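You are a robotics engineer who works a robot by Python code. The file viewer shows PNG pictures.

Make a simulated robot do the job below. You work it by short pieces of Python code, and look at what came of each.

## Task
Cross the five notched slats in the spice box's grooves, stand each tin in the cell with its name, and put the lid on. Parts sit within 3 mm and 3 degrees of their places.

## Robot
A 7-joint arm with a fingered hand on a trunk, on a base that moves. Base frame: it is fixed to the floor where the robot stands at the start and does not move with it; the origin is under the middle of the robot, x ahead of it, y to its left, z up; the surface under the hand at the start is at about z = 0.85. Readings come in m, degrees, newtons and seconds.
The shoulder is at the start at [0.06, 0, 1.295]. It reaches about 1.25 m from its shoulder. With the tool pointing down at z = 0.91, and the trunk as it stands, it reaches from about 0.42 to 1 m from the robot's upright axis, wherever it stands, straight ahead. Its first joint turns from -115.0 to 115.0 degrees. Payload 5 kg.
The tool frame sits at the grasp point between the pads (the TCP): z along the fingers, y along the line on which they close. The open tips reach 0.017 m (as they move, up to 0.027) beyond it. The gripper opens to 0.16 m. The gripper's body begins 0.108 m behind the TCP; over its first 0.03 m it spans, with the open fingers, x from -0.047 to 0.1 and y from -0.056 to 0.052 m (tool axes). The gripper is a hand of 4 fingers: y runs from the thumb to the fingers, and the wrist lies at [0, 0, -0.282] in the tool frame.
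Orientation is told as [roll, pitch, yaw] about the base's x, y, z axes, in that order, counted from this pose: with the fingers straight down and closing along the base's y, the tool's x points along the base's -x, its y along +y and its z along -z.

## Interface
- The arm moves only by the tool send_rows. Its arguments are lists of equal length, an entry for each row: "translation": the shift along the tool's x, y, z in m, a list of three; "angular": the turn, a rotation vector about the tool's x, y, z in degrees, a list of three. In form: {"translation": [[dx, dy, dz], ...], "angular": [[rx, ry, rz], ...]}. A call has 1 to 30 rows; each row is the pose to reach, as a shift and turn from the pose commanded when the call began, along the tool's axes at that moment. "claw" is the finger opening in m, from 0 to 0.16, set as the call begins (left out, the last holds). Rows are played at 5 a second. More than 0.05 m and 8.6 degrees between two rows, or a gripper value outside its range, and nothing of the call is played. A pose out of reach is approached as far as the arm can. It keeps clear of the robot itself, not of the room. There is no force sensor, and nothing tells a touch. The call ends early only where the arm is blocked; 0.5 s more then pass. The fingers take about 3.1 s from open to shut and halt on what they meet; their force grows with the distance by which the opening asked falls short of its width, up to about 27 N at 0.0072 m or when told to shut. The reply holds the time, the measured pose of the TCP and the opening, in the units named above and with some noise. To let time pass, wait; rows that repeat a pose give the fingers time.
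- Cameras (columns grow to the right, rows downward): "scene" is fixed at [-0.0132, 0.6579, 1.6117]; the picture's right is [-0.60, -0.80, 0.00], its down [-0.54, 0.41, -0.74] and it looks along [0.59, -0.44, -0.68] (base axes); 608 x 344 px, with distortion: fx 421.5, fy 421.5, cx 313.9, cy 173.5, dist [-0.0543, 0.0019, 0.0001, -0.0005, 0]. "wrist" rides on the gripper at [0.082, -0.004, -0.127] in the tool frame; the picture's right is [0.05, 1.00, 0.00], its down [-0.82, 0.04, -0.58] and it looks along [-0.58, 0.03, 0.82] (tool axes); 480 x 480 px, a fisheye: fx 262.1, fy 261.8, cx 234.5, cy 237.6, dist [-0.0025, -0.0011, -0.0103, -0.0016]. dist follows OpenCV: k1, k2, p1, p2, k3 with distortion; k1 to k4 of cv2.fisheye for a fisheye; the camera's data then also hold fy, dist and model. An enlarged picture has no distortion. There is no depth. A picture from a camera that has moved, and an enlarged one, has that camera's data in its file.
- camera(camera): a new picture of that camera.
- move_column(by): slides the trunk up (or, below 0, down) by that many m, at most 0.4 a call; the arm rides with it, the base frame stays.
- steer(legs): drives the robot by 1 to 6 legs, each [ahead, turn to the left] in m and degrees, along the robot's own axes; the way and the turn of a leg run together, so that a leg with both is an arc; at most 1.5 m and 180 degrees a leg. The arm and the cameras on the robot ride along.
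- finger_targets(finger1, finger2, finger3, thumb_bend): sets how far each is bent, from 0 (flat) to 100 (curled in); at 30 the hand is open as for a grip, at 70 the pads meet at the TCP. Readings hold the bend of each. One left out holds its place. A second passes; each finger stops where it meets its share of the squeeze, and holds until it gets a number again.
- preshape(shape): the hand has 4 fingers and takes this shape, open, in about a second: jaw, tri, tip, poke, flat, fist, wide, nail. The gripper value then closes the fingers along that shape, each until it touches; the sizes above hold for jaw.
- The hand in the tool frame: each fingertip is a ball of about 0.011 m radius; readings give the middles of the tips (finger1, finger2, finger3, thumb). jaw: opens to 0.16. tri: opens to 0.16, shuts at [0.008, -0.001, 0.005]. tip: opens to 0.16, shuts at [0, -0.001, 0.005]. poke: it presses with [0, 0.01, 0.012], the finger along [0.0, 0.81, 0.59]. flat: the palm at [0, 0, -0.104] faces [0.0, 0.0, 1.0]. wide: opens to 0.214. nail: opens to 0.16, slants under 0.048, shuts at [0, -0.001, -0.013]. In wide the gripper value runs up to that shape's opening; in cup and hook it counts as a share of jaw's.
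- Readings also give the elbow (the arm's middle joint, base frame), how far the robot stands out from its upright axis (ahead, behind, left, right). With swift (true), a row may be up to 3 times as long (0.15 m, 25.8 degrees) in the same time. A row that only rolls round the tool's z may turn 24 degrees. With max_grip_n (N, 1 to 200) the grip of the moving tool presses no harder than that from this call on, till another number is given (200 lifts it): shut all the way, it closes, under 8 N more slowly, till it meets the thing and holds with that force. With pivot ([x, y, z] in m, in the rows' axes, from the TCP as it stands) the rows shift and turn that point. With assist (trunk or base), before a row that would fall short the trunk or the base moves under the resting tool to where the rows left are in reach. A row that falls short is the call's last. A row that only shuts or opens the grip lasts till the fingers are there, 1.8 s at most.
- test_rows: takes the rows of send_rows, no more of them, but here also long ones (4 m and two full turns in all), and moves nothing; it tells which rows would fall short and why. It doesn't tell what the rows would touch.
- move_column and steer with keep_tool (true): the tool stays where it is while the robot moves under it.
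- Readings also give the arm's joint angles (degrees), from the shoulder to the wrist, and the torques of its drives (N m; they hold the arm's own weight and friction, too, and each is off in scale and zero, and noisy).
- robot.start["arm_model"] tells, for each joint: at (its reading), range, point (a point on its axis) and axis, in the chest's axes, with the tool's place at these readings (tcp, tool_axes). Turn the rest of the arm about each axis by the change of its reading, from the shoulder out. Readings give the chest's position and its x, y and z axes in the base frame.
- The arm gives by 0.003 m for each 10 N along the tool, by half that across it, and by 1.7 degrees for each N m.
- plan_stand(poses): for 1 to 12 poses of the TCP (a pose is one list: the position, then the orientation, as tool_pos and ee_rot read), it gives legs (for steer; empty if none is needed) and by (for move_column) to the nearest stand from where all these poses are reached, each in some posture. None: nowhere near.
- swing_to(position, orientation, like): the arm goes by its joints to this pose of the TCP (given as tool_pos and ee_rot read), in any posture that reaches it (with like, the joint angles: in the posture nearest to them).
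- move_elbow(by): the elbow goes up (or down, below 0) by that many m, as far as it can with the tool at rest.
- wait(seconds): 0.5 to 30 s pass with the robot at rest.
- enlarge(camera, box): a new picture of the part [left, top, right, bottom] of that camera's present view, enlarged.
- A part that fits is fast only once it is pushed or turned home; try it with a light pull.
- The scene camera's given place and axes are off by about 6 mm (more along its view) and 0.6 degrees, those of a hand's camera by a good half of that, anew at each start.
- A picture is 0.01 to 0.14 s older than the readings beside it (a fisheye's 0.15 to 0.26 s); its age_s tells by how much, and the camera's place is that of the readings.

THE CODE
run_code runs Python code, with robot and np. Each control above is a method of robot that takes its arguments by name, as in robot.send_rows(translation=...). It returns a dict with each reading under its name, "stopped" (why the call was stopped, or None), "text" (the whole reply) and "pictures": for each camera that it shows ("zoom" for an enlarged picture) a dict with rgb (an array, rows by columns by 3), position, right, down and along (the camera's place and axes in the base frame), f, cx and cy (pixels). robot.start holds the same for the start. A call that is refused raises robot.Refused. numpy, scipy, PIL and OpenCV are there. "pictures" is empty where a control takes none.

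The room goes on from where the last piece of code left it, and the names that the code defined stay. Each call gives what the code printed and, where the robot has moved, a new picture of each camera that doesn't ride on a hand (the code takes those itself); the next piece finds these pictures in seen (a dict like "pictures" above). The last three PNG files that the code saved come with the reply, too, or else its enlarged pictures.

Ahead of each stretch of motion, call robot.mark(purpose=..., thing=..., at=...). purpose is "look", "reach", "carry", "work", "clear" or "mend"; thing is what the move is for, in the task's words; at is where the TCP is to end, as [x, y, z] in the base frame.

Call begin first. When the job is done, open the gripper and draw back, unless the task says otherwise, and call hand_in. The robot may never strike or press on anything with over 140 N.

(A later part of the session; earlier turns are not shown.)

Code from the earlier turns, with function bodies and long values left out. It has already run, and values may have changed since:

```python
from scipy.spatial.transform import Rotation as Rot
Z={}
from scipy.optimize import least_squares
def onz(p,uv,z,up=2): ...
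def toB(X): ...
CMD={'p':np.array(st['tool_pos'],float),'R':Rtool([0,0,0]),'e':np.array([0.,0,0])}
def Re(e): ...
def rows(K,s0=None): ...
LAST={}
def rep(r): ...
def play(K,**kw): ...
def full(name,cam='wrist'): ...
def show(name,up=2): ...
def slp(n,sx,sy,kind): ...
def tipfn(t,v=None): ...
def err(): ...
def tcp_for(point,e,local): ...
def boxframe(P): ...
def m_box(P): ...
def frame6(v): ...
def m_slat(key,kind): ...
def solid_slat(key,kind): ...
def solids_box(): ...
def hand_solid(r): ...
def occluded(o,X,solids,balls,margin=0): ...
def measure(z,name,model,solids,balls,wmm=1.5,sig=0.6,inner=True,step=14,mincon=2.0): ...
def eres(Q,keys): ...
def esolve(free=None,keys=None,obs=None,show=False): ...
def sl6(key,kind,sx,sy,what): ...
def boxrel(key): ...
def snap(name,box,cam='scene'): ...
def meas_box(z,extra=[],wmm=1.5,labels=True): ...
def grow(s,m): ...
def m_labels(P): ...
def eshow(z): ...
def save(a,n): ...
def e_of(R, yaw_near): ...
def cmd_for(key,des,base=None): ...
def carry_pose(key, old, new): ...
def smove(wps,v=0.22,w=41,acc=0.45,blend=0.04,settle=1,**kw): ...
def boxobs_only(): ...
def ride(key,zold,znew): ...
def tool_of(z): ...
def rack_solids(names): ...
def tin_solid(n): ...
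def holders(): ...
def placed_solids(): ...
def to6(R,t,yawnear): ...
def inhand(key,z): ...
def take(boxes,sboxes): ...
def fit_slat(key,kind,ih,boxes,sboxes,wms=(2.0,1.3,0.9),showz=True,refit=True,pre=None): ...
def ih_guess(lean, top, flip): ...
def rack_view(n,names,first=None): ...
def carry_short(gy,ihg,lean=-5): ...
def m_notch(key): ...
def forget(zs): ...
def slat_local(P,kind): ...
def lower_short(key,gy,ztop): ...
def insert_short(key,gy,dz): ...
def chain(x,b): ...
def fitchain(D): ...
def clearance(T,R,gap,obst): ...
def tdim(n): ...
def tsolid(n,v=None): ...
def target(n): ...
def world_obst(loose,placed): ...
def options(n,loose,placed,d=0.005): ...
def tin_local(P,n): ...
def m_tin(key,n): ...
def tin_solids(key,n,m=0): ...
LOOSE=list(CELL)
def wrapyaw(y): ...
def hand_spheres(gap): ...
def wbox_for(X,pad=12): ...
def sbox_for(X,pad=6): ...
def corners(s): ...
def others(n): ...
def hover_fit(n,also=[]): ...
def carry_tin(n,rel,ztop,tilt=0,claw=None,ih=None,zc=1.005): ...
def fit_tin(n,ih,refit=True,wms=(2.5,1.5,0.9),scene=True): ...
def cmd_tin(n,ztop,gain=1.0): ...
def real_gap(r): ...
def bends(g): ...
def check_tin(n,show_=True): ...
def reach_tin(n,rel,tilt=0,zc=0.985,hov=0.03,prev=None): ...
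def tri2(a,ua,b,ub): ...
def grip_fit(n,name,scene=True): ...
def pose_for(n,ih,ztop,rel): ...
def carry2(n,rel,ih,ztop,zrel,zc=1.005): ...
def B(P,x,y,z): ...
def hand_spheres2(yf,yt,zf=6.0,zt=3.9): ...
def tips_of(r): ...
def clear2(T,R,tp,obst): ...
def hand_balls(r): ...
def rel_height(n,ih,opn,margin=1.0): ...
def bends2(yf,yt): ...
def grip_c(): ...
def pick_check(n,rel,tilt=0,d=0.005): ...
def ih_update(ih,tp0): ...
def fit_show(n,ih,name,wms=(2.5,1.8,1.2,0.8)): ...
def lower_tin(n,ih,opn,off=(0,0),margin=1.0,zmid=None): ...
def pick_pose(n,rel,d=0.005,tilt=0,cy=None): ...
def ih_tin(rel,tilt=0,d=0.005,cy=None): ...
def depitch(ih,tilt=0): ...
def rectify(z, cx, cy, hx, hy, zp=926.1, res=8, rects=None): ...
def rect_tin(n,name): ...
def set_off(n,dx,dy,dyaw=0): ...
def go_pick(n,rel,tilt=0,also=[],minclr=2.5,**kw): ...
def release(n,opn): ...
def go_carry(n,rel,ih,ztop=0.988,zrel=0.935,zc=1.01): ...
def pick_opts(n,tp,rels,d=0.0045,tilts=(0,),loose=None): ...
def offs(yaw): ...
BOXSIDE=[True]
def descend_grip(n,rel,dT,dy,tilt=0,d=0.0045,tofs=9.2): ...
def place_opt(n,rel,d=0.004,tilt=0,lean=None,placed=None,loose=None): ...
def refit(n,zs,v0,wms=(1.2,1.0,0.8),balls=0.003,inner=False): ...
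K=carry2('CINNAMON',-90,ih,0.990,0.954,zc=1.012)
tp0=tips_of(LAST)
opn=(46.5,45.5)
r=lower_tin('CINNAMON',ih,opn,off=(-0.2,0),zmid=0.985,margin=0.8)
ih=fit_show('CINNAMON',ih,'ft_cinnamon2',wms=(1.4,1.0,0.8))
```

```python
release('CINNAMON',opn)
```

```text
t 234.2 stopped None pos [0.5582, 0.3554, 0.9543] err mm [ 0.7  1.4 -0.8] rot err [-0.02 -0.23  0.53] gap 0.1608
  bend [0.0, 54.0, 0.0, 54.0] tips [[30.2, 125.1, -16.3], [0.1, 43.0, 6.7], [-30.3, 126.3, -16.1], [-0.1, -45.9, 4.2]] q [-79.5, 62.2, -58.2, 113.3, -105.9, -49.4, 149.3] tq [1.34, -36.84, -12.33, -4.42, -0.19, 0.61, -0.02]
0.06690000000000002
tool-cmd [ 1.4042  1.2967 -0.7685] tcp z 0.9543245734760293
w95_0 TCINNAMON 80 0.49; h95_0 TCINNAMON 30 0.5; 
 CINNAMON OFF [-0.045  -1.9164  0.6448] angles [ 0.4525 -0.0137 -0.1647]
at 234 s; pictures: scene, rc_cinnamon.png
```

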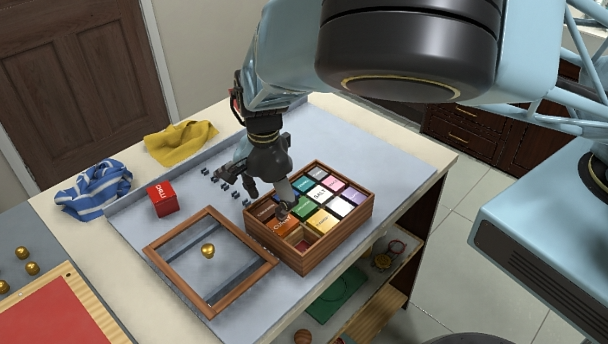

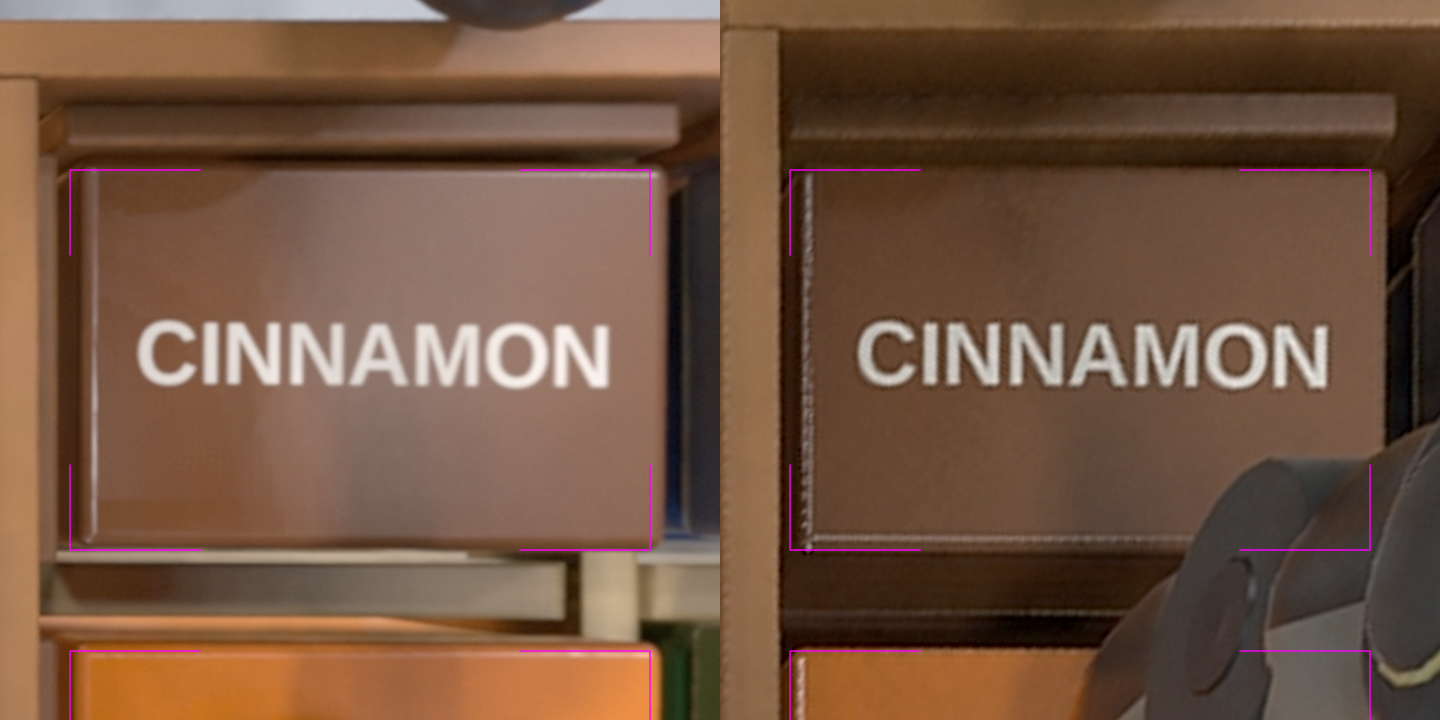

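```python
set_off('CINNAMON',0.3,-1.5,-0.6)
AM=robot.start['arm_model']
def fk(q,chest=None):
    chest=np.array(LAST['chest position']) if chest is None else chest
    pts=np.array(AM['point'],float);ax=np.array(AM['axis'],float);T=np.array(AM['tcp'],float);Rt=np.array(AM['tool_axes'],float).T
    for i in range(7):
        D=Rot.from_rotvec(ax[i]/np.linalg.norm(ax[i])*np.radians(q[i]-AM['at'][i])).as_matrix();o=pts[i].copy()
        T=o+D@(T-o);Rt=D@Rt;pts[i+1:]=o+(pts[i+1:]-o)@D.T;ax[i+1:]=ax[i+1:]@D.T
    return T+chest,Rt,pts+chest
q=np.array(LAST['joint angles']);T,Rt,pts=fk(q);print(T,LAST['tool_pos'],pts[3],LAST['elbow'],Rot.from_matrix(Rt.T@CMD['R']).as_rotvec(degrees=True))
def ik(p,e,q0,wq=0.002):
    Rd=Re(e);lo,hi=np.array(AM['range']).T
    f=lambda q:np.r_[(fk(q)[0]-p)*1000,Rot.from_matrix(fk(q)[1].T@Rd).as_rotvec(degrees=True)*5,wq*(q-q0)]
    return least_squares(f,np.clip(q0,lo+1,hi-1),bounds=(lo,hi)).x
des,e,w=pick_pose('CHILLI',0,cy=0);print(des,e)
for z0,z1 in[(1.02,1.0),(1.05,1.02)]:
    qa=ik(np.r_[CMD['p'][:2],z0],CMD['e'],q);qb=ik(np.r_[des[:2],z1],e,np.array([-34,55,0,75,0,45,45.]))
    print(np.round(qa),np.round(qb))
    sp=hand_spheres2(46,46);C=np.array([s[1] for s in sp]);rr=np.array([s[2] for s in sp])
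    for s in np.linspace(0,1,9):
        T,Rt,pts=fk(qa+(qb-qa)*s);print(round(s,2),np.round(T,3),'tilt',round(np.degrees(np.arccos(-Rt[2,2]))),'lowest',round(((T+C@Rt.T)[:,2]-rr).min(),3),'elbow',np.round(pts[3],2))
```

```text
[0.559  0.3546 0.9551] [0.5582, 0.3554, 0.9543] [0.1783 0.4377 1.508 ] [0.1779, 0.4363, 1.5084] [ 0.0742  0.237  -0.4818]
[0.7672 0.5219 0.9193] [ -2.5      0.     -93.4942]
[ -82.   58.  -64.  114. -112.  -53.  152.] [-37.  62.   0.  61.  -2.  55.  42.]
0.0 [0.557 0.354 1.02 ] tilt 3 lowest 1.001 elbow [0.16 0.42 1.55]
0.12 [0.647 0.426 1.001] tilt 18 lowest 0.971 elbow [0.2  0.42 1.54]
0.25 [0.727 0.478 1.   ] tilt 31 lowest 0.96 elbow [0.23 0.41 1.53]
0.38 [0.792 0.503 1.007] tilt 40 lowest 0.961 elbow [0.27 0.39 1.52]
0.5 [0.836 0.504 1.009] tilt 45 lowest 0.961 elbow [0.31 0.38 1.52]
0.62 [0.855 0.491 1.002] tilt 42 lowest 0.955 elbow [0.34 0.36 1.51]
0.75 [0.846 0.482 0.989] tilt 34 lowest 0.947 elbow [0.37 0.33 1.5 ]
0.88 [0.813 0.491 0.982] tilt 20 lowest 0.95 elbow [0.4 0.3 1.5]
1.0 [0.767 0.522 1.   ] tilt 2 lowest 0.981 elbow [0.43 0.28 1.5 ]
[ -84.   56.  -66.  114. -114.  -55.  154.] [-37.  60.   0.  61.  -2.  57.  42.]
0.0 [0.557 0.354 1.05 ] tilt 3 lowest 1.031 elbow [0.15 0.42 1.56]
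0.12 [0.65  0.43  1.031] tilt 19 lowest 1.0 elbow [0.19 0.41 1.55]
0.25 [0.731 0.484 1.031] tilt 32 lowest 0.99 elbow [0.23 0.4  1.54]
0.38 [0.798 0.51  1.038] tilt 42 lowest 0.991 elbow [0.26 0.39 1.54]
0.5 [0.844 0.509 1.04 ] tilt 46 lowest 0.991 elbow [0.3  0.37 1.53]
0.62 [0.864 0.494 1.031] tilt 44 lowest 0.983 elbow [0.33 0.35 1.52]
0.75 [0.853 0.483 1.014] tilt 36 lowest 0.972 elbow [0.37 0.33 1.52]
0.88 [0.817 0.491 1.004] tilt 21 lowest 0.971 elbow [0.4  0.3  1.51]
1.0 [0.767 0.522 1.02 ] tilt 2 lowest 1.001 elbow [0.42 0.27 1.51]
at 234 s; pictures: none, as the robot has not moved
```

```python
BOXSIDE[0]=False
des,e,w=pick_pose('CHILLI',90,cy=0);print(des,e)
hov,e2=pose_for('CHILLI',ih_tin(90,cy=0),0.954,90);print(hov,e2)
for ly in [(100,10),(60,-30),(40,130),(10,100)]:
    Kt=np.array([np.r_[CMD['p'][:2],0.99,CMD['e']],np.r_[des[:2],0.99,e],np.r_[des,e],np.r_[des[:2],1.01,e],np.r_[hov[:2],1.01,e2],np.r_[hov,e2],np.r_[hov[:2],1.0,e2],
      [0.585,0.52,1.0,0,0,ly[0]],[0.585,0.52,0.91,0,0,ly[0]],[0.585,0.52,1.02,0,0,ly[0]],[0.518,0.27,1.02,0,0,ly[1]],[0.518,0.27,0.96,0,0,ly[1]]])
    print(ly,robot.test_rows(**rows(Kt))['text'][:400])
pl=snap('lidA',[135,195,285,325]);show('lidA',2);print(pl['rgb'].shape)
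pk=snap('lidK',[188,232,228,268]);show('lidK',2)
```

```text
[0.7694 0.5203 0.9193] [-2.5     0.     -3.4942]
[0.4546 0.3376 0.9555] [ -2.5     -0.     100.2805]
(100, 10) every row is in reach
fingertips at the last pose, as now bent (base frame): [[0.467, 0.39, 0.975], [0.511, 0.314, 0.952], [0.527, 0.4, 0.975], [0.526, 0.226, 0.955]]
(60, -30) every row is in reach
fingertips at the last pose, as now bent (base frame): [[0.556, 0.395, 0.975], [0.54, 0.308, 0.952], [0.608, 0.365, 0.975], [0.495, 0.231, 0.955]]
(40, 130) would fall short: row 11, 12 (row 11: joint 7 at its end (1 is at the shoulder); short by 0.124 m and 129.0 degrees; another posture of the arm reaches the last pose; with assist the robot looks for a place from which the rows are in reach)
fingertips at the last pose, as now bent (base frame): [[0.441, 0.167, 0.975], [0.485, 0.244, 0.952], [0.402, 0.214, 0.975], [0.554, 0.301, 0.955]]
(10, 100) every row is in reach
fingertips at the last pose, as now bent (base frame): [[0.399, 0.22, 0.975], [0.476, 0.264, 0.952], [0.389, 0.279, 0.975], [0.564, 0.279, 0.955]]
(346, 608, 3)
at 234 s; pictures: scene, lidA.png, lidK.png
```

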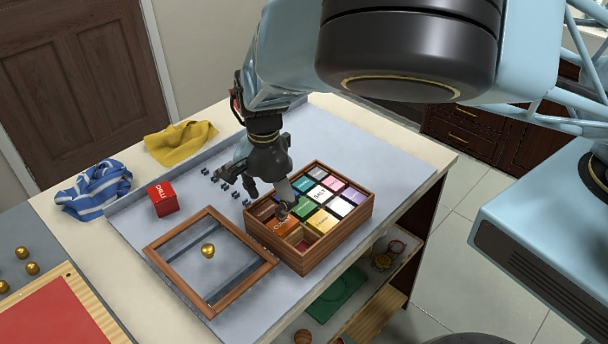

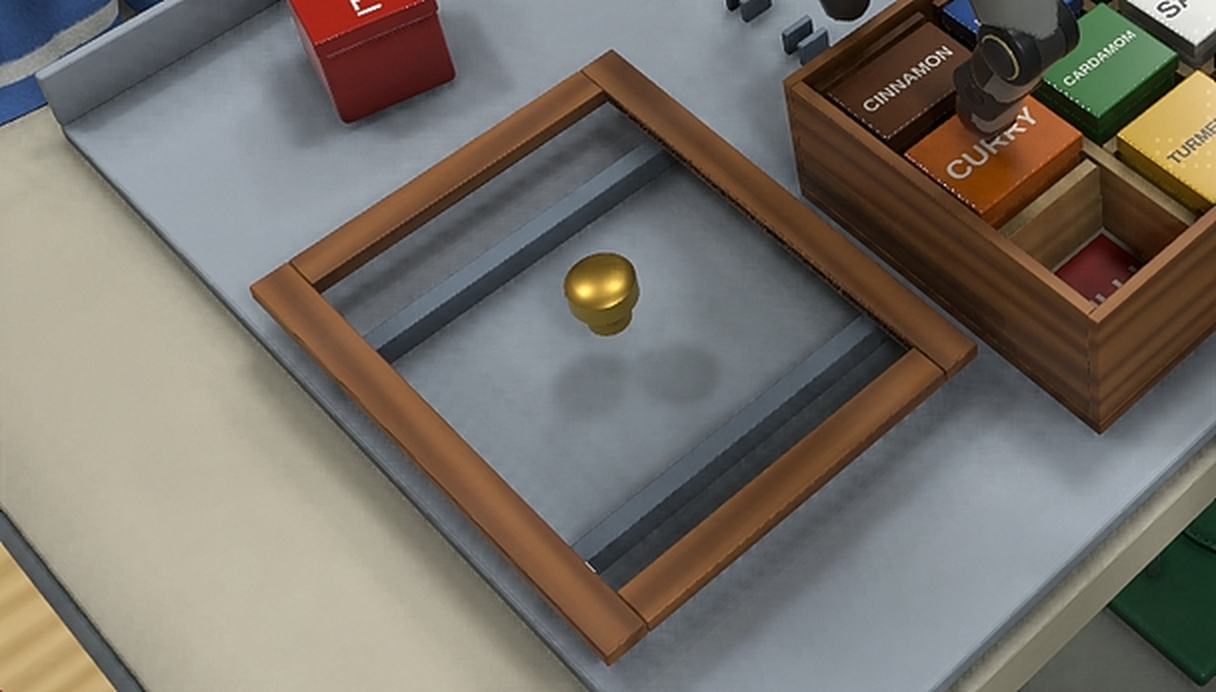

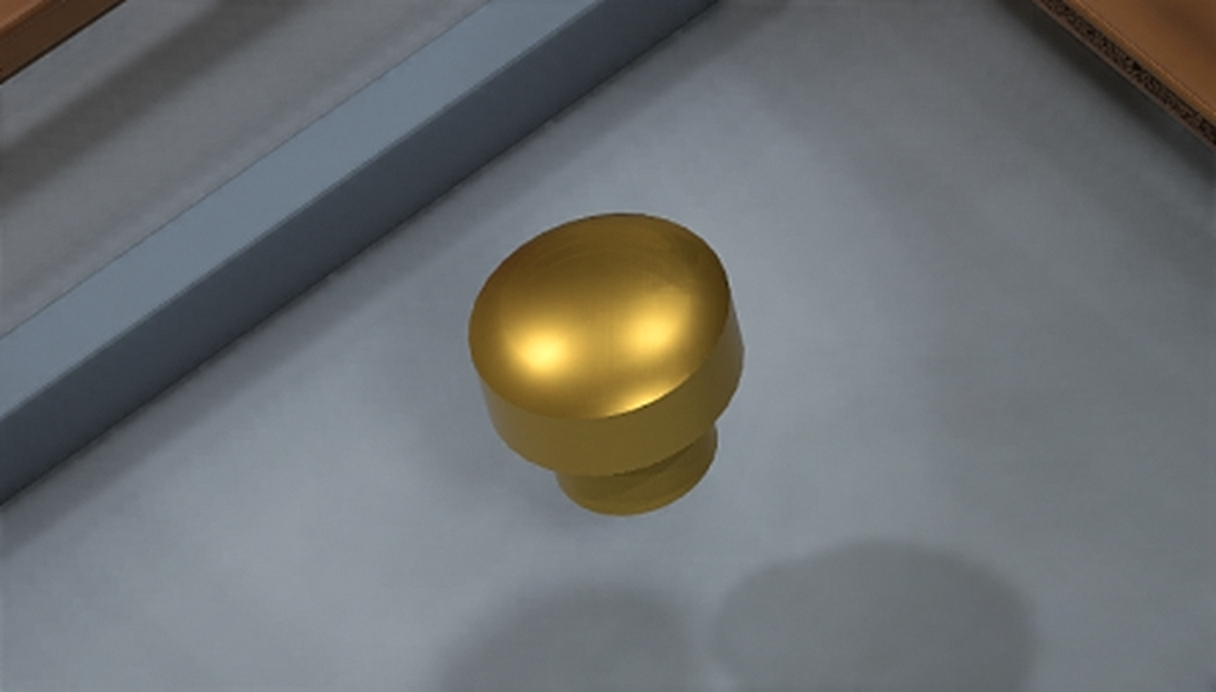

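```python
dT,dy=go_pick('CHILLI',90,zc=0.99)
print(LAST['elbow'])
```

```text
CHILLI [0.7695 0.5218 0.9194] [-2.5     0.     -3.4942] [(171.9, 'box', 'th'), (171.9, 'box', 'th'), (179.1, 'box', 'th')]
rows 16
t 237.6 stopped None pos [0.7708, 0.5211, 0.9486] err mm [ 1.7  0.1 -1.4] rot err [ 0.  -0.1  0.1] gap 0.1611
  bend [0.0, 52.0, 0.0, 53.0] tips [[30.2, 125.1, -16.3], [-0.3, 45.6, 6.6], [-30.3, 126.3, -16.1], [-0.1, -45.9, 4.2]] q [-56.7, 74.7, -48.6, 59.5, -124.6, -64.8, 104.0] tq [0.96, -52.9, -9.44, -9.4, 0.15, 0.45, -0.08]
CHILLI moved [ 0.0141 -2.0268 -0.0182] 0.013312490380939828 res 0.5511776288853181
tool-cmd [ 1.9659  1.5589 -1.8728] [-0.0761 -0.0088 -0.1598]
CHILLI [0.7694 0.5184 0.9193] [-2.5     0.     -3.4808] w 0.054 gap 0.0695 [(171.1, 'box', 'th'), (171.1, 'box', 'th'), (178.1, 'box', 'th')]
[0.3585, 0.3906, 1.3998]
at 238 s; pictures: scene, hv_chilli.png
```

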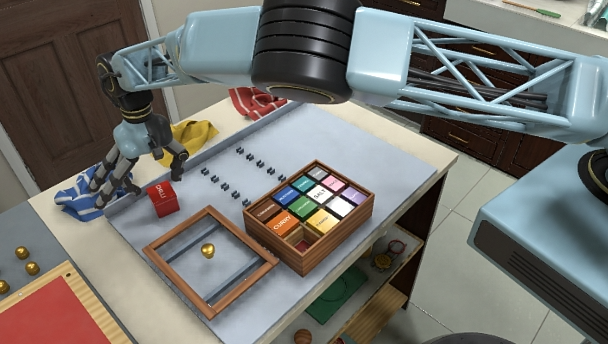

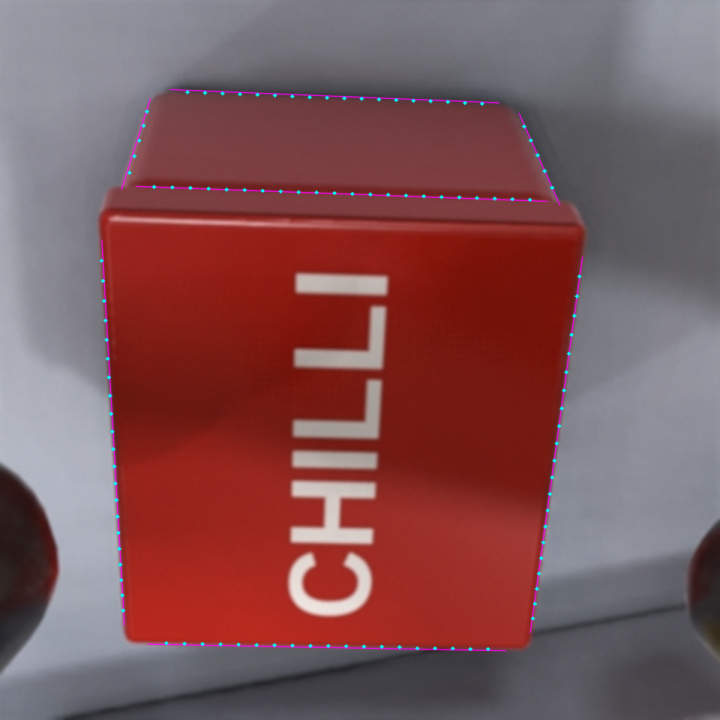

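```python
pw=full('wr_lid0');pw['rd']=dict(LAST);show('wr_lid0',2)
snap('boxA',[240,155,380,260])
ihn=ih_tin(90,d=0.0045)
r,w=descend_grip('CHILLI',90,dT,dy,d=0.0045,tofs=9.0)
ih=grip_fit('CHILLI','gf_chilli');print(ihn)
save(rectify('boxA',0,0,95,123,res=5),'rc_boxA')
```

```text
t 238.7 stopped None pos [0.7687, 0.5185, 0.9213] err mm [1.2 1.6 0.2] rot err [ 0.   -0.12  0.37] gap 0.1611
  bend [0.0, 52.0, 0.0, 53.0] tips [[30.2, 125.1, -16.3], [-0.3, 45.6, 6.6], [-30.3, 126.3, -16.1], [-0.1, -45.9, 4.2]] q [-56.6, 76.3, -48.0, 60.1, -123.5, -63.0, 103.1] tq [0.71, -52.42, -10.2, -8.56, 0.11, 0.51, -0.08]
t 240.0 stopped None pos [0.7685, 0.5185, 0.9214] err mm [1.  1.6 0.3] rot err [ 0.   -0.11  0.27] gap 0.153
  bend [0.0, 56.0, 0.0, 57.0] tips [[30.2, 125.1, -16.3], [-0.3, 37.6, 6.7], [-30.3, 126.3, -16.1], [-0.8, -38.3, 4.4]] q [-56.6, 76.2, -48.0, 60.2, -123.5, -62.9, 103.0] tq [1.27, -52.89, -10.84, -9.22, 0.02, 0.57, -0.01]
real gap 53.9 w 54.0 centre -0.15000000000000213 -> -0.34999999999999787
w97_0 TCHILLI 104 0.4; h97_0 TCHILLI 56 0.56; 
moved [ 0.0192 -0.5672  0.8544] [0.4643 0.1734 0.1037]
in hand [-0.0657  1.2576  1.6253] up [ 0.0069  0.0404 -0.9992]
(array([[-0.    , -1.    ,  0.    ],
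       [-0.999 ,  0.    ,  0.0436],
       [-0.0436,  0.    , -0.999 ]]), array([0.0004, 0.0016, 0.0015]))
at 240 s; pictures: scene, wr_lid0.png, gf_chilli.png, rc_boxA.png
```

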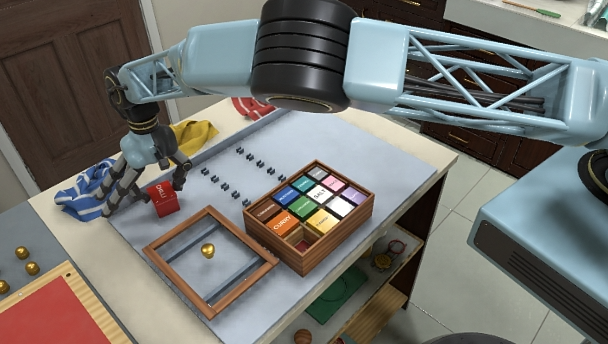

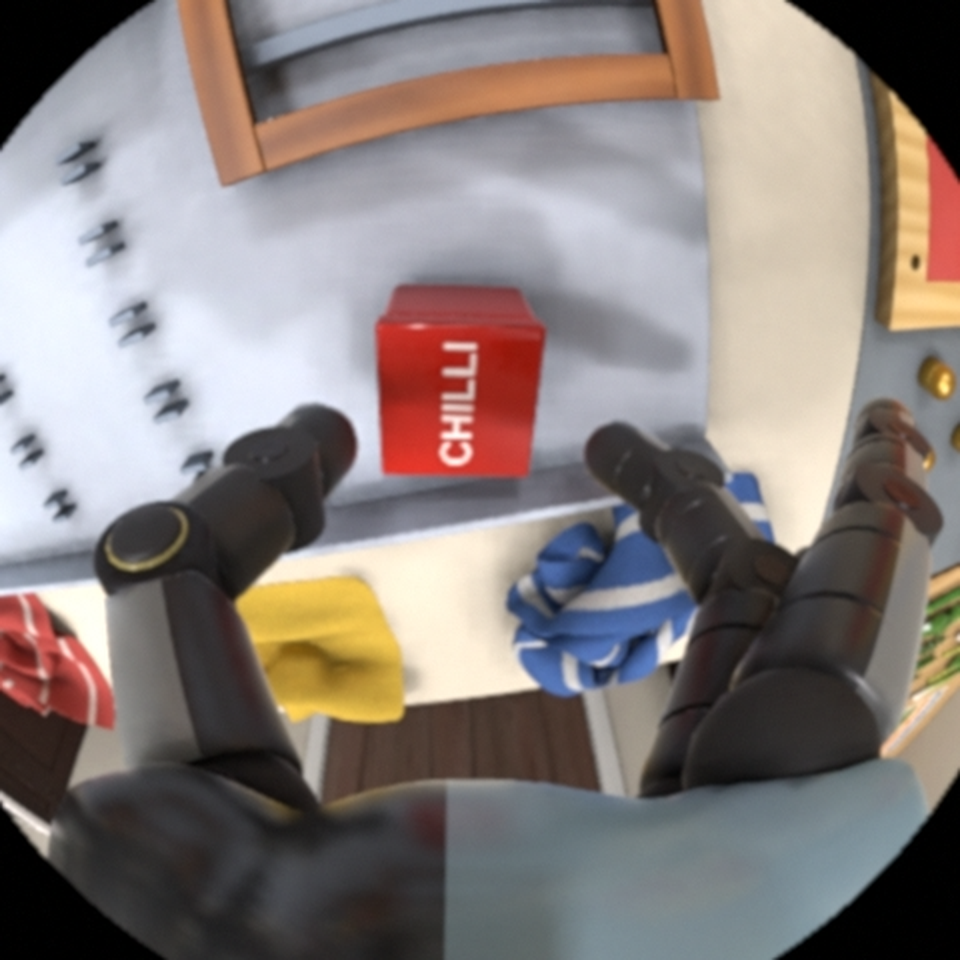

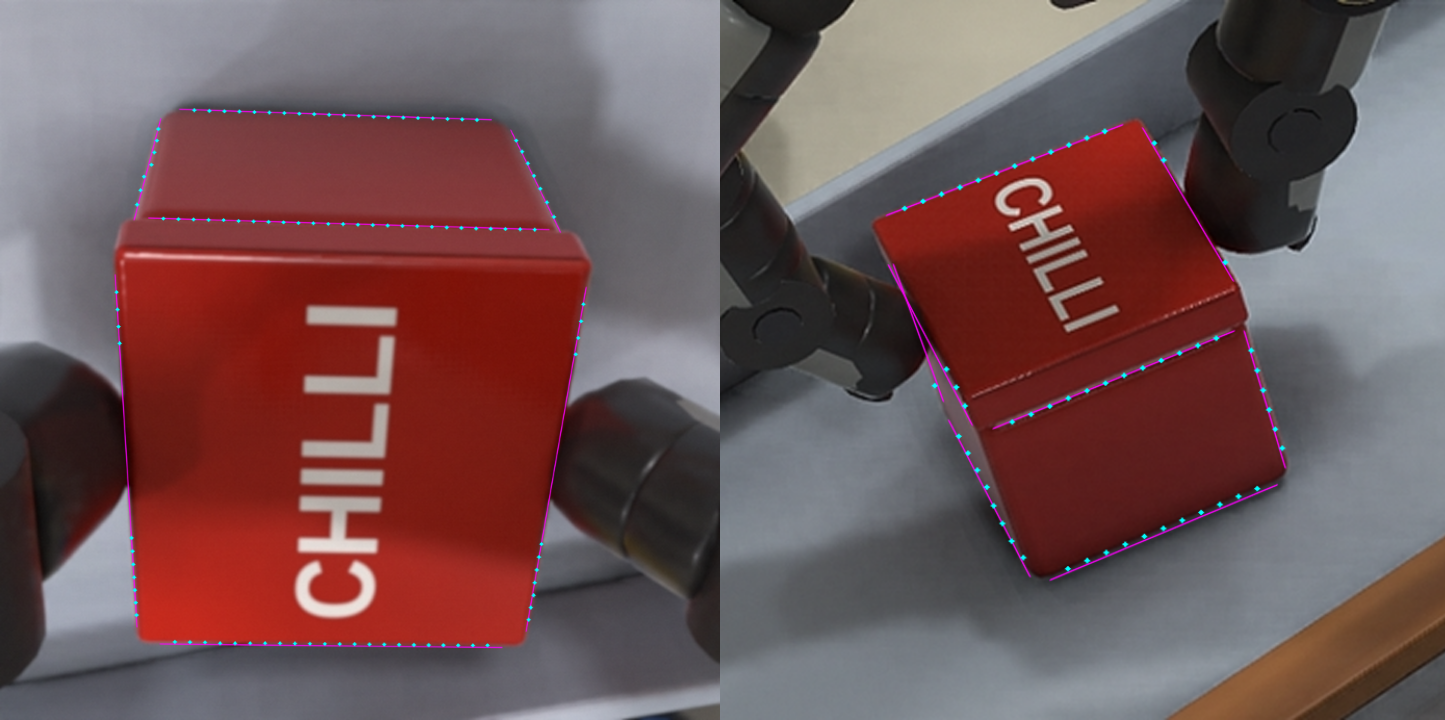

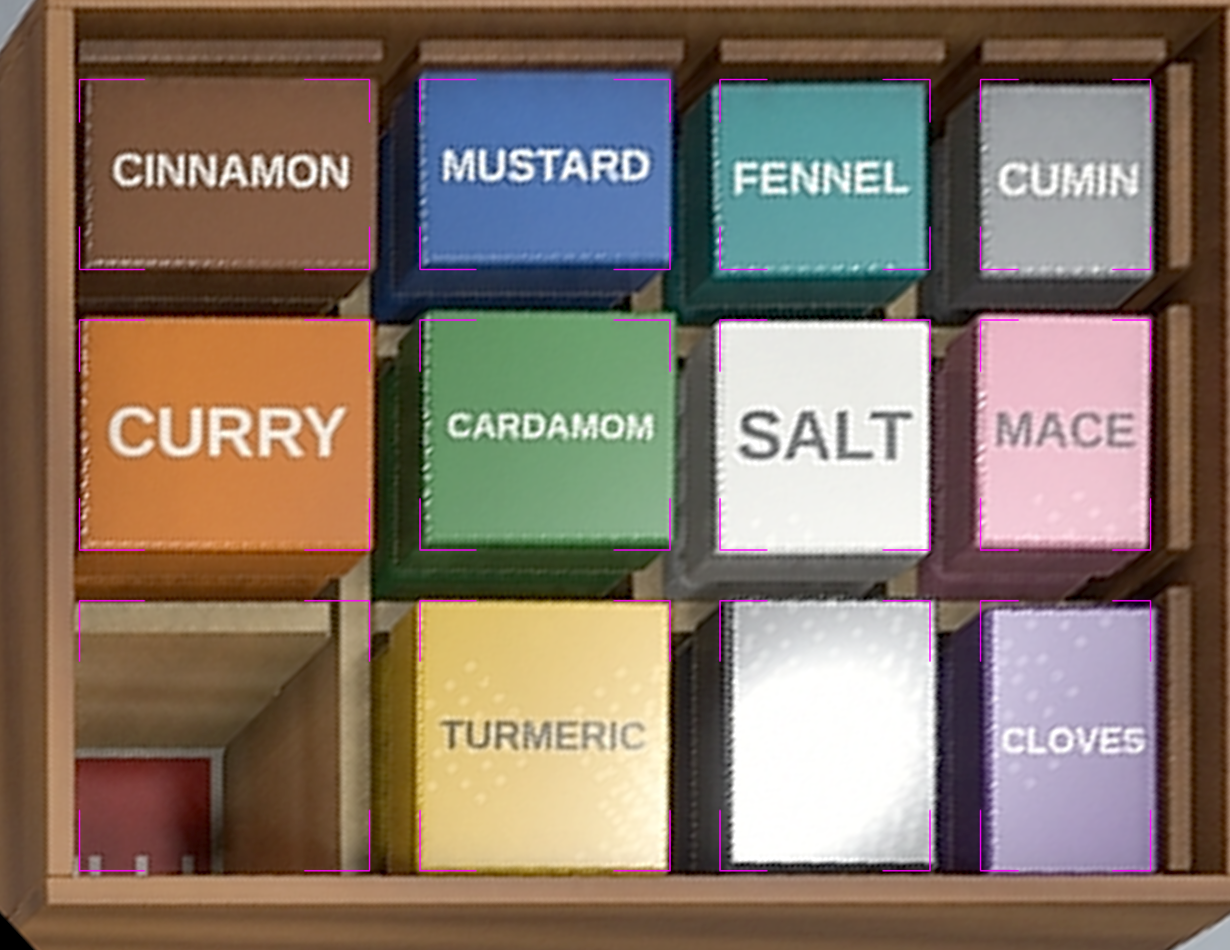

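```python
r=robot.finger_targets(finger2=63,thumb_bend=59.2);rep(r);print(real_gap(r)*1000,grip_c()*1000)
ih=grip_fit('CHILLI','gf_chilli2')
```

```text
t 240.9 stopped None pos [0.7686, 0.518, 0.9217] err mm [1.1 1.1 0.6] rot err [ 0.1  -0.02  0.48] gap 0.15
  bend [0.0, 56.0, 0.0, 60.0] tips [[30.2, 125.1, -16.3], [-0.3, 38.8, 7.3], [-30.3, 126.3, -16.1], [0.3, -34.9, 4.7]] q [-56.6, 76.2, -48.0, 60.2, -123.6, -63.0, 103.1] tq [-0.71, -52.68, -9.42, -9.72, 0.34, 0.49, -0.11]
51.7 1.9500000000000028
w98_0 TCHILLI 103 0.47; h98_0 TCHILLI 57 0.54; 
moved [0.2487 1.4231 0.0747] [-0.0081 -0.0718  0.0091]
in hand [-0.0821  3.2273  2.0285] up [ 0.0067  0.0405 -0.9992]
at 241 s; pictures: scene, gf_chilli2.png
```

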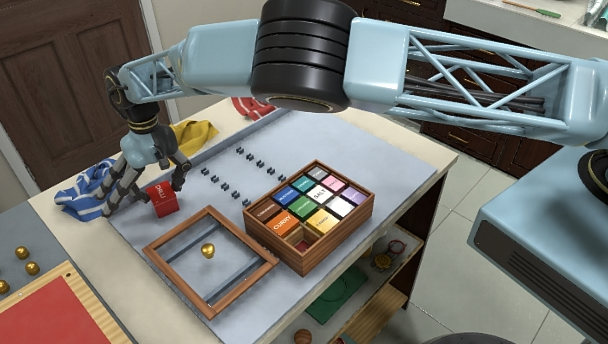

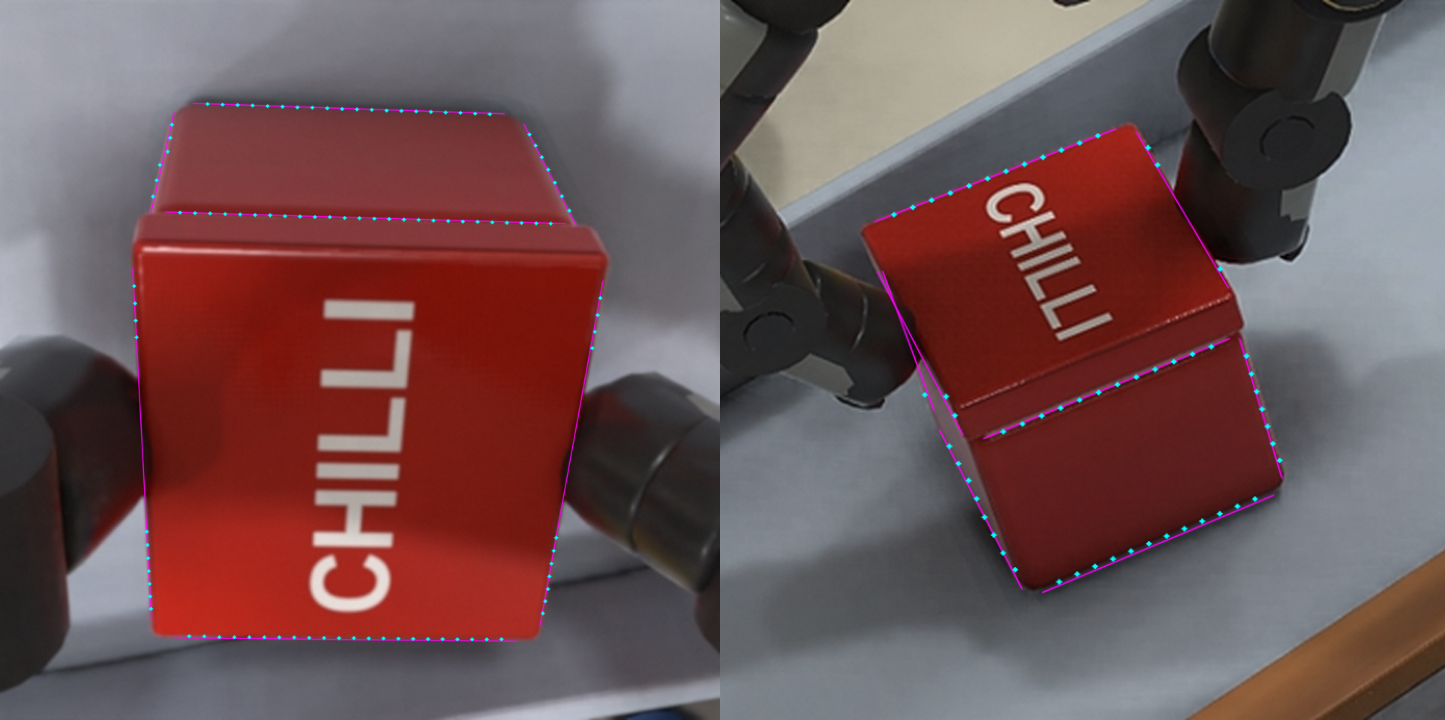

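```python
BOXSIDE[0]=True
ih=depitch(ih);ih=(Rot.from_rotvec([0.8,0,0],degrees=True).as_matrix()@ih[0],ih[1]+[0.0004,0.0006,-0.0004])
ih=go_carry('CHILLI',90,ih,ztop=0.990,zrel=0.954,zc=1.012);print(LAST['elbow'])
```

```text
rows 20 hover [0.456  0.3368 0.9919] [-3.1226 -0.     99.8481]
t 245.0 stopped None pos [0.4571, 0.3387, 0.992] err mm [1.1 1.9 0.1] rot err [-0.08 -0.01  0.15] gap 0.15
  bend [0.0, 55.0, 0.0, 60.0] tips [[30.2, 125.1, -16.3], [0.2, 40.0, 7.3], [-30.3, 126.3, -16.1], [-0.2, -33.5, 4.9]] q [-63.5, 38.1, -28.6, 123.0, -141.6, -31.2, -4.4] tq [1.16, -33.49, -3.56, -7.72, -0.23, 0.23, 0.03]
0.05150000000000001
in-hand shift 1.2999999999999972 0.09999999999999964 0.4456427355282538
view [ 0.3683 -0.1074 -1.181  -0.89   -0.0897  1.1895] tool-cmd [ 1.4307  2.227  -0.5092] [-0.0189 -0.0283 -0.0382]
w99_0 box 26 1.4; w99_1 box 102 0.22; w99_2 box 56 0.11; w99_3 box 72 0.32; h99_0 box 102 0.26; w99_0 TCHILLI 106 0.69; h99_0 TCHILLI 41 0.46; 
 CHILLI top off [ 0.3306  1.0133 63.0407] bottom off [ 0.0267  0.7608 63.0421] angles [-0.2638  0.3159 -0.1356]
in hand [-0.3491  3.9565  2.485 ] up [-0.0042  0.0486 -0.9988]
[0.2292, 0.2946, 1.6643]
at 245 s; pictures: scene, ft_chilli.png
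```

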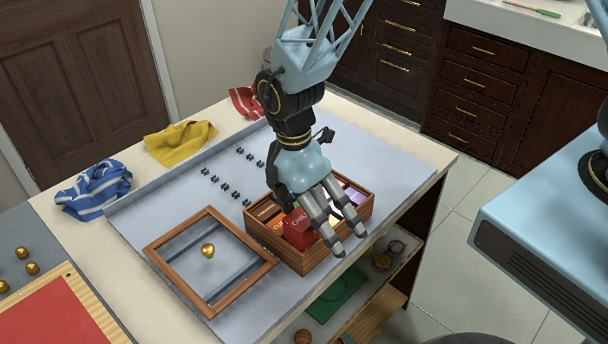

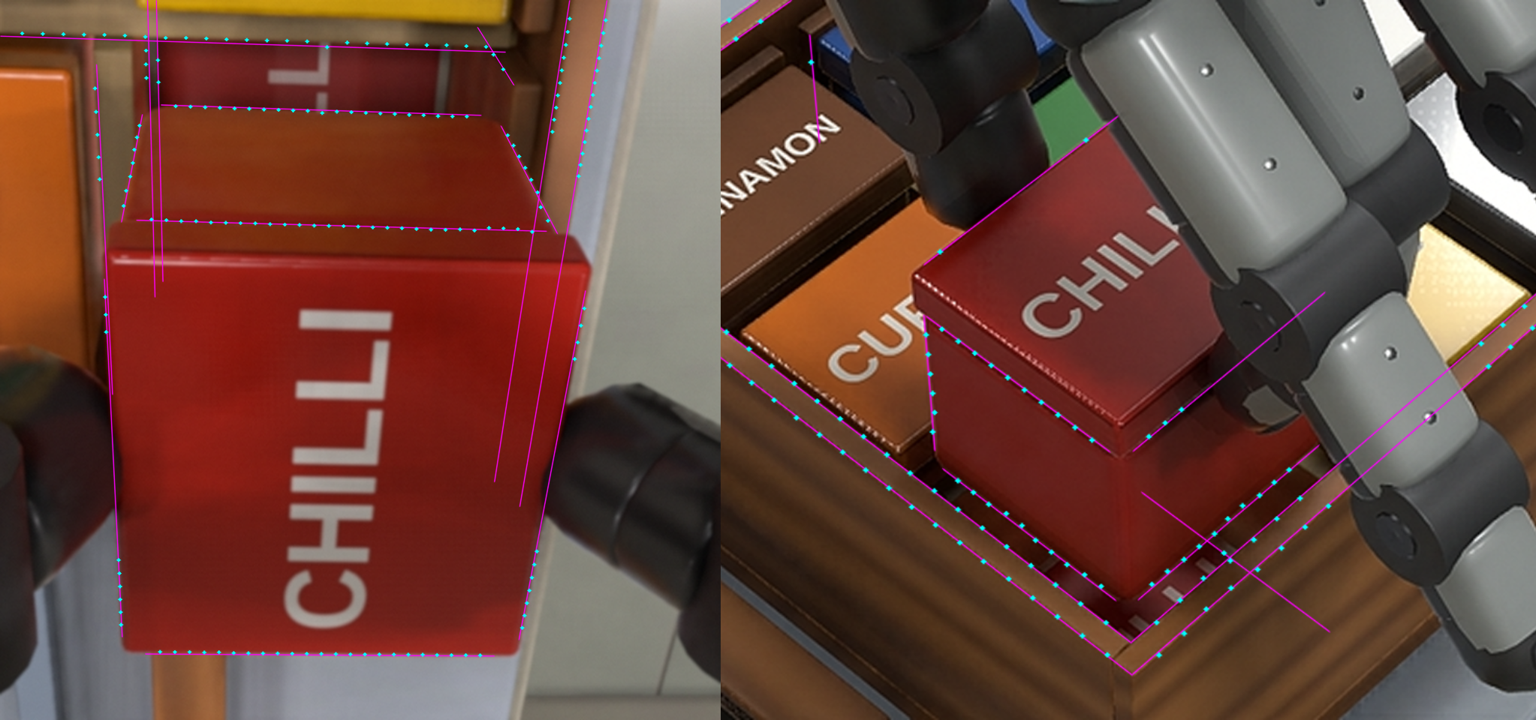

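```python
opn=(45,41)
r=lower_tin('CHILLI',ih,opn,off=(0.4,0.2),zmid=0.985,margin=0.8)
ih=fit_show('CHILLI',ih,'ft_chilli2',wms=(1.4,1.0,0.8))
```

```text
release top z 952.2 drop 26.1 (1.2, 'box', 'f2')
shift [ 0.2051 -0.7969 -4.1388] [ 0.3146 -0.2656  0.1429]
t 246.4 stopped None pos [0.4561, 0.3373, 0.954] err mm [-0.1  1.3 -1. ] rot err [0.01 0.05 0.29] gap 0.15
  bend [0.0, 55.0, 0.0, 60.0] tips [[30.2, 125.1, -16.3], [0.2, 40.0, 7.3], [-30.3, 126.3, -16.1], [-0.2, -33.5, 4.9]] q [-60.4, 41.5, -24.8, 122.9, -137.8, -27.1, -8.0] tq [1.66, -35.48, -2.9, -5.6, -0.2, 0.17, -0.04]
view [ 0.3247  0.0844  1.9188 -0.9733 -2.4485 -0.9223] tool-cmd [ 1.7306  3.6346 -0.3133] [-0.0254 -0.1726 -0.2757]
w100_0 box 74 0.72; w100_1 box 109 0.38; w100_2 box 72 0.15; w100_3 box 90 0.27; w100_4 box 10 0.34; h100_0 box 83 0.29; w100_0 TCHILLI 83 0.42; h100_0 TCHILLI 20 0.74; 
 CHILLI top off [ 0.894   1.1984 26.9417] bottom off [ 0.899   0.3056 26.9489] angles [-0.9301 -0.0083 -0.1921]
in hand [-0.0089  4.0457  1.8122] up [-0.0199  0.0463 -0.9987]
at 246 s; pictures: scene, ft_chilli2.png
```

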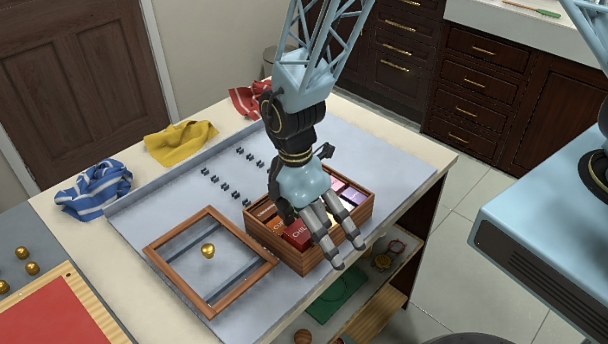

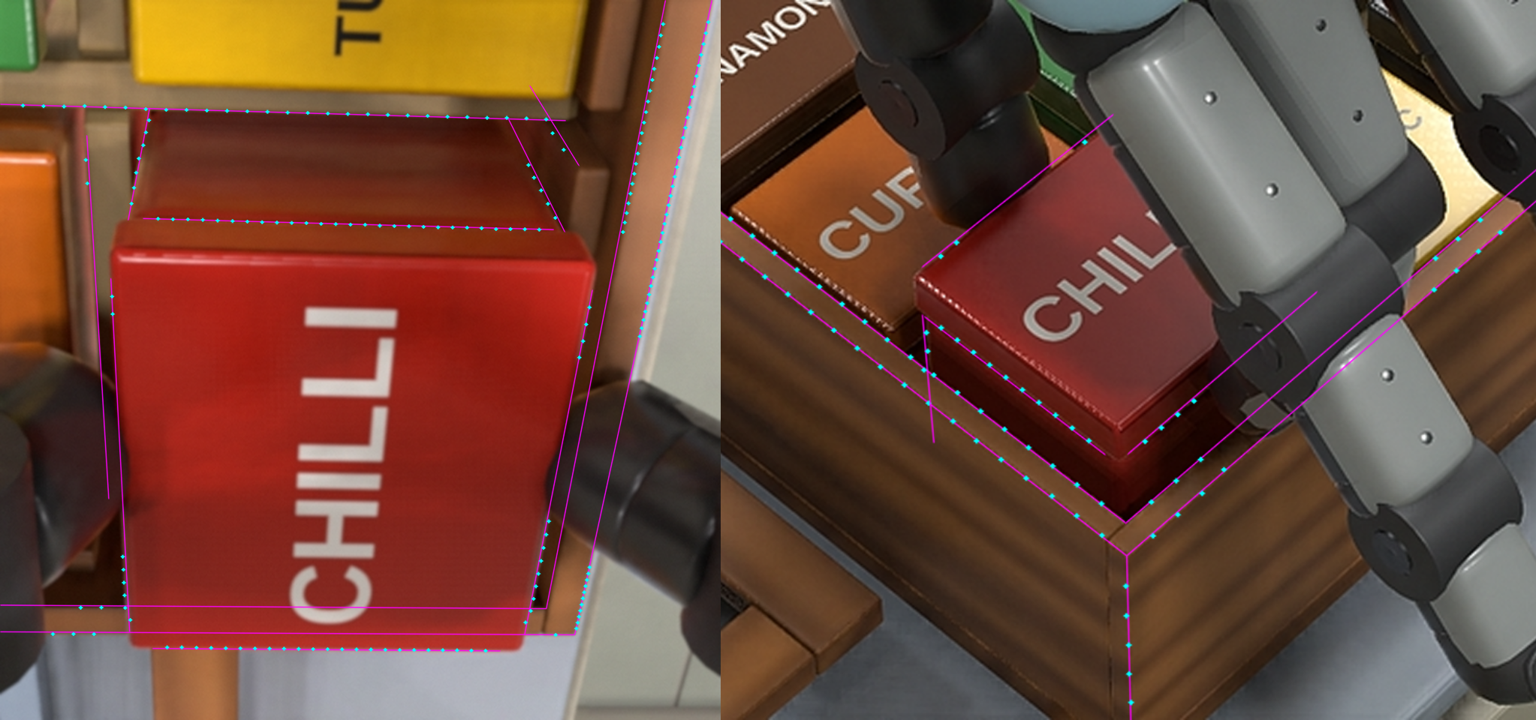

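```python
release('CHILLI',opn)
```

```text
t 247.4 stopped None pos [0.4562, 0.3377, 0.9541] err mm [ 0.   1.7 -0.9] rot err [ 0.01 -0.05  0.28] gap 0.1581
  bend [0.0, 53.0, 0.0, 55.0] tips [[30.2, 125.1, -16.3], [-0.6, 44.5, 6.3], [-30.3, 126.3, -16.1], [0.1, -42.9, 3.4]] q [-60.4, 41.5, -24.8, 122.9, -137.8, -27.1, -8.0] tq [0.82, -34.5, -2.89, -5.86, -0.17, 0.15, -0.08]
0.06540000000000001
tool-cmd [ 1.6978  3.3982 -1.0595] tcp z 0.953919281955095
w101_0 TCHILLI 96 0.21; h101_0 TCHILLI 13 0.16; 
 CHILLI OFF [0.7703 0.0479 0.4896] angles [ 0.0088 -0.0007 -0.597 ]
at 247 s; pictures: scene, rc_chilli.png
```

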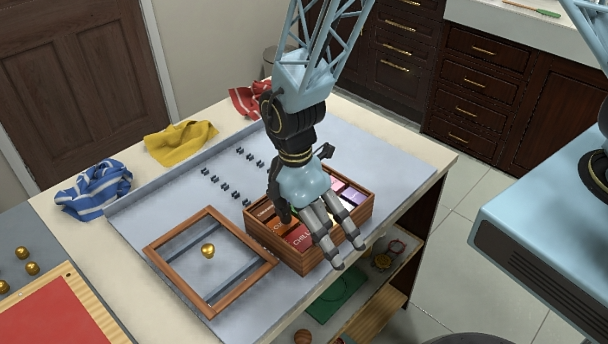

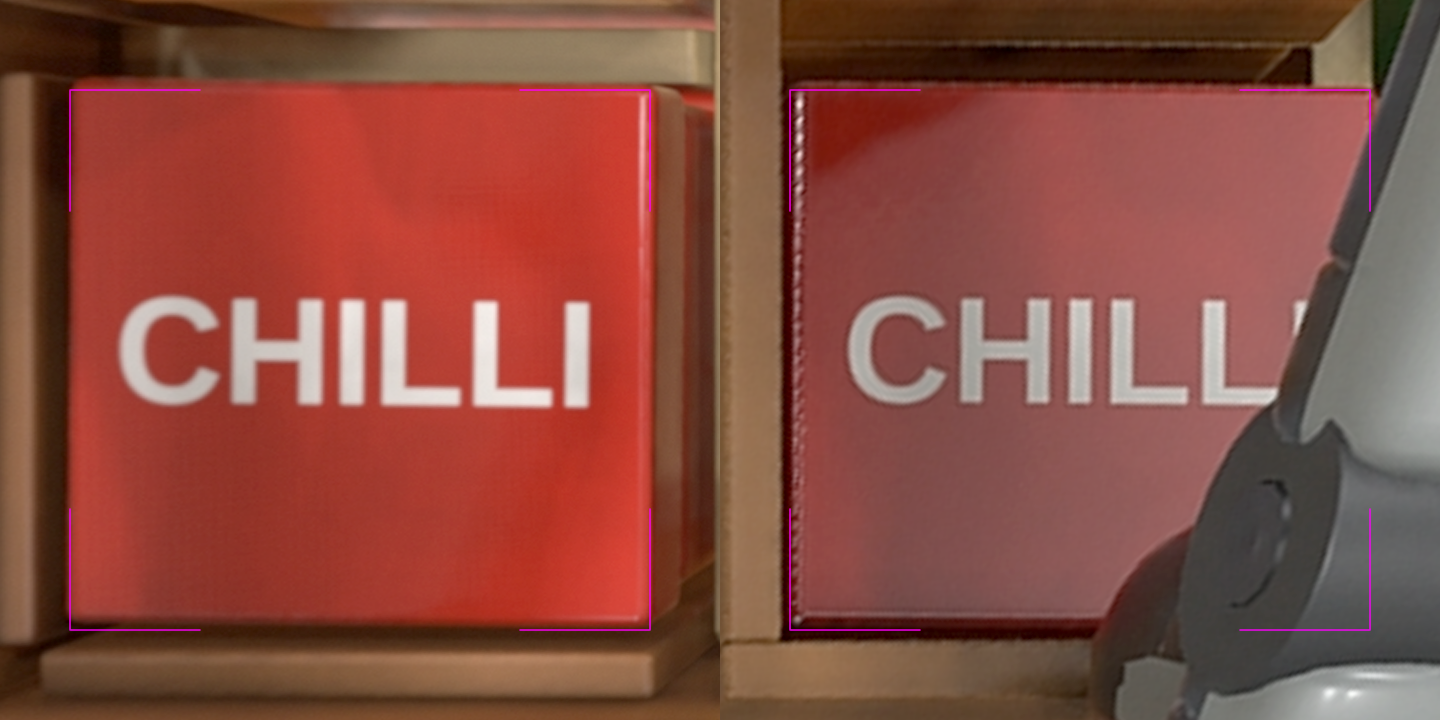

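```python
set_off('CHILLI',0.7,0,-0.5)
print(tri2('lidA',(611,50),'wr_lid0',(222,185)),tri2('lidA',(250,289),'wr_lid0',(719,99)))
for zz in (0.885,0.89,0.895,0.9):
    C=[onz(Z['lidA'],uv,zz) for uv in [(611,50),(977,345),(609,655),(250,289)]]
    print(zz,np.round([np.linalg.norm(C[i]-C[(i+1)%4]) for i in range(4)],4),np.round(np.mean(C,0),4),np.round([np.degrees(np.arctan2(*(C[(i+1)%4]-C[i])[1::-1])) for i in range(4)],2))
snap('lidB',[190,295,232,325]);snap('lidC',[250,245,292,275]);snap('lidD',[135,235,177,265]);snap('lidE',[190,198,232,228])
save(np.vstack([np.hstack([Z['lidE']['rgb'],Z['lidC']['rgb']]),np.hstack([Z['lidD']['rgb'],Z['lidB']['rgb']])]),'lid_corners')
pw=full('wr_lid1');pw['rd']=dict(LAST);show('wr_lid1',2)
```

```text
(array([0.6881, 0.439 , 0.8923]), np.float64(0.1)) (array([0.6564, 0.616 , 0.89  ]), np.float64(0.9))
0.885 [0.2394 0.1814 0.2386 0.1825] [0.5608 0.5046 0.885 ] [-169.61  100.42   10.65  -79.34]
0.89 [0.2378 0.1802 0.237  0.1813] [0.5569 0.5057 0.89  ] [-169.61  100.42   10.65  -79.34]
0.895 [0.2361 0.1789 0.2354 0.18  ] [0.553  0.5067 0.895 ] [-169.61  100.42   10.65  -79.34]
0.9 [0.2345 0.1777 0.2337 0.1788] [0.5491 0.5077 0.9   ] [-169.61  100.42   10.65  -79.34]
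at 247 s; pictures: lid_corners.png, wr_lid1.png
```

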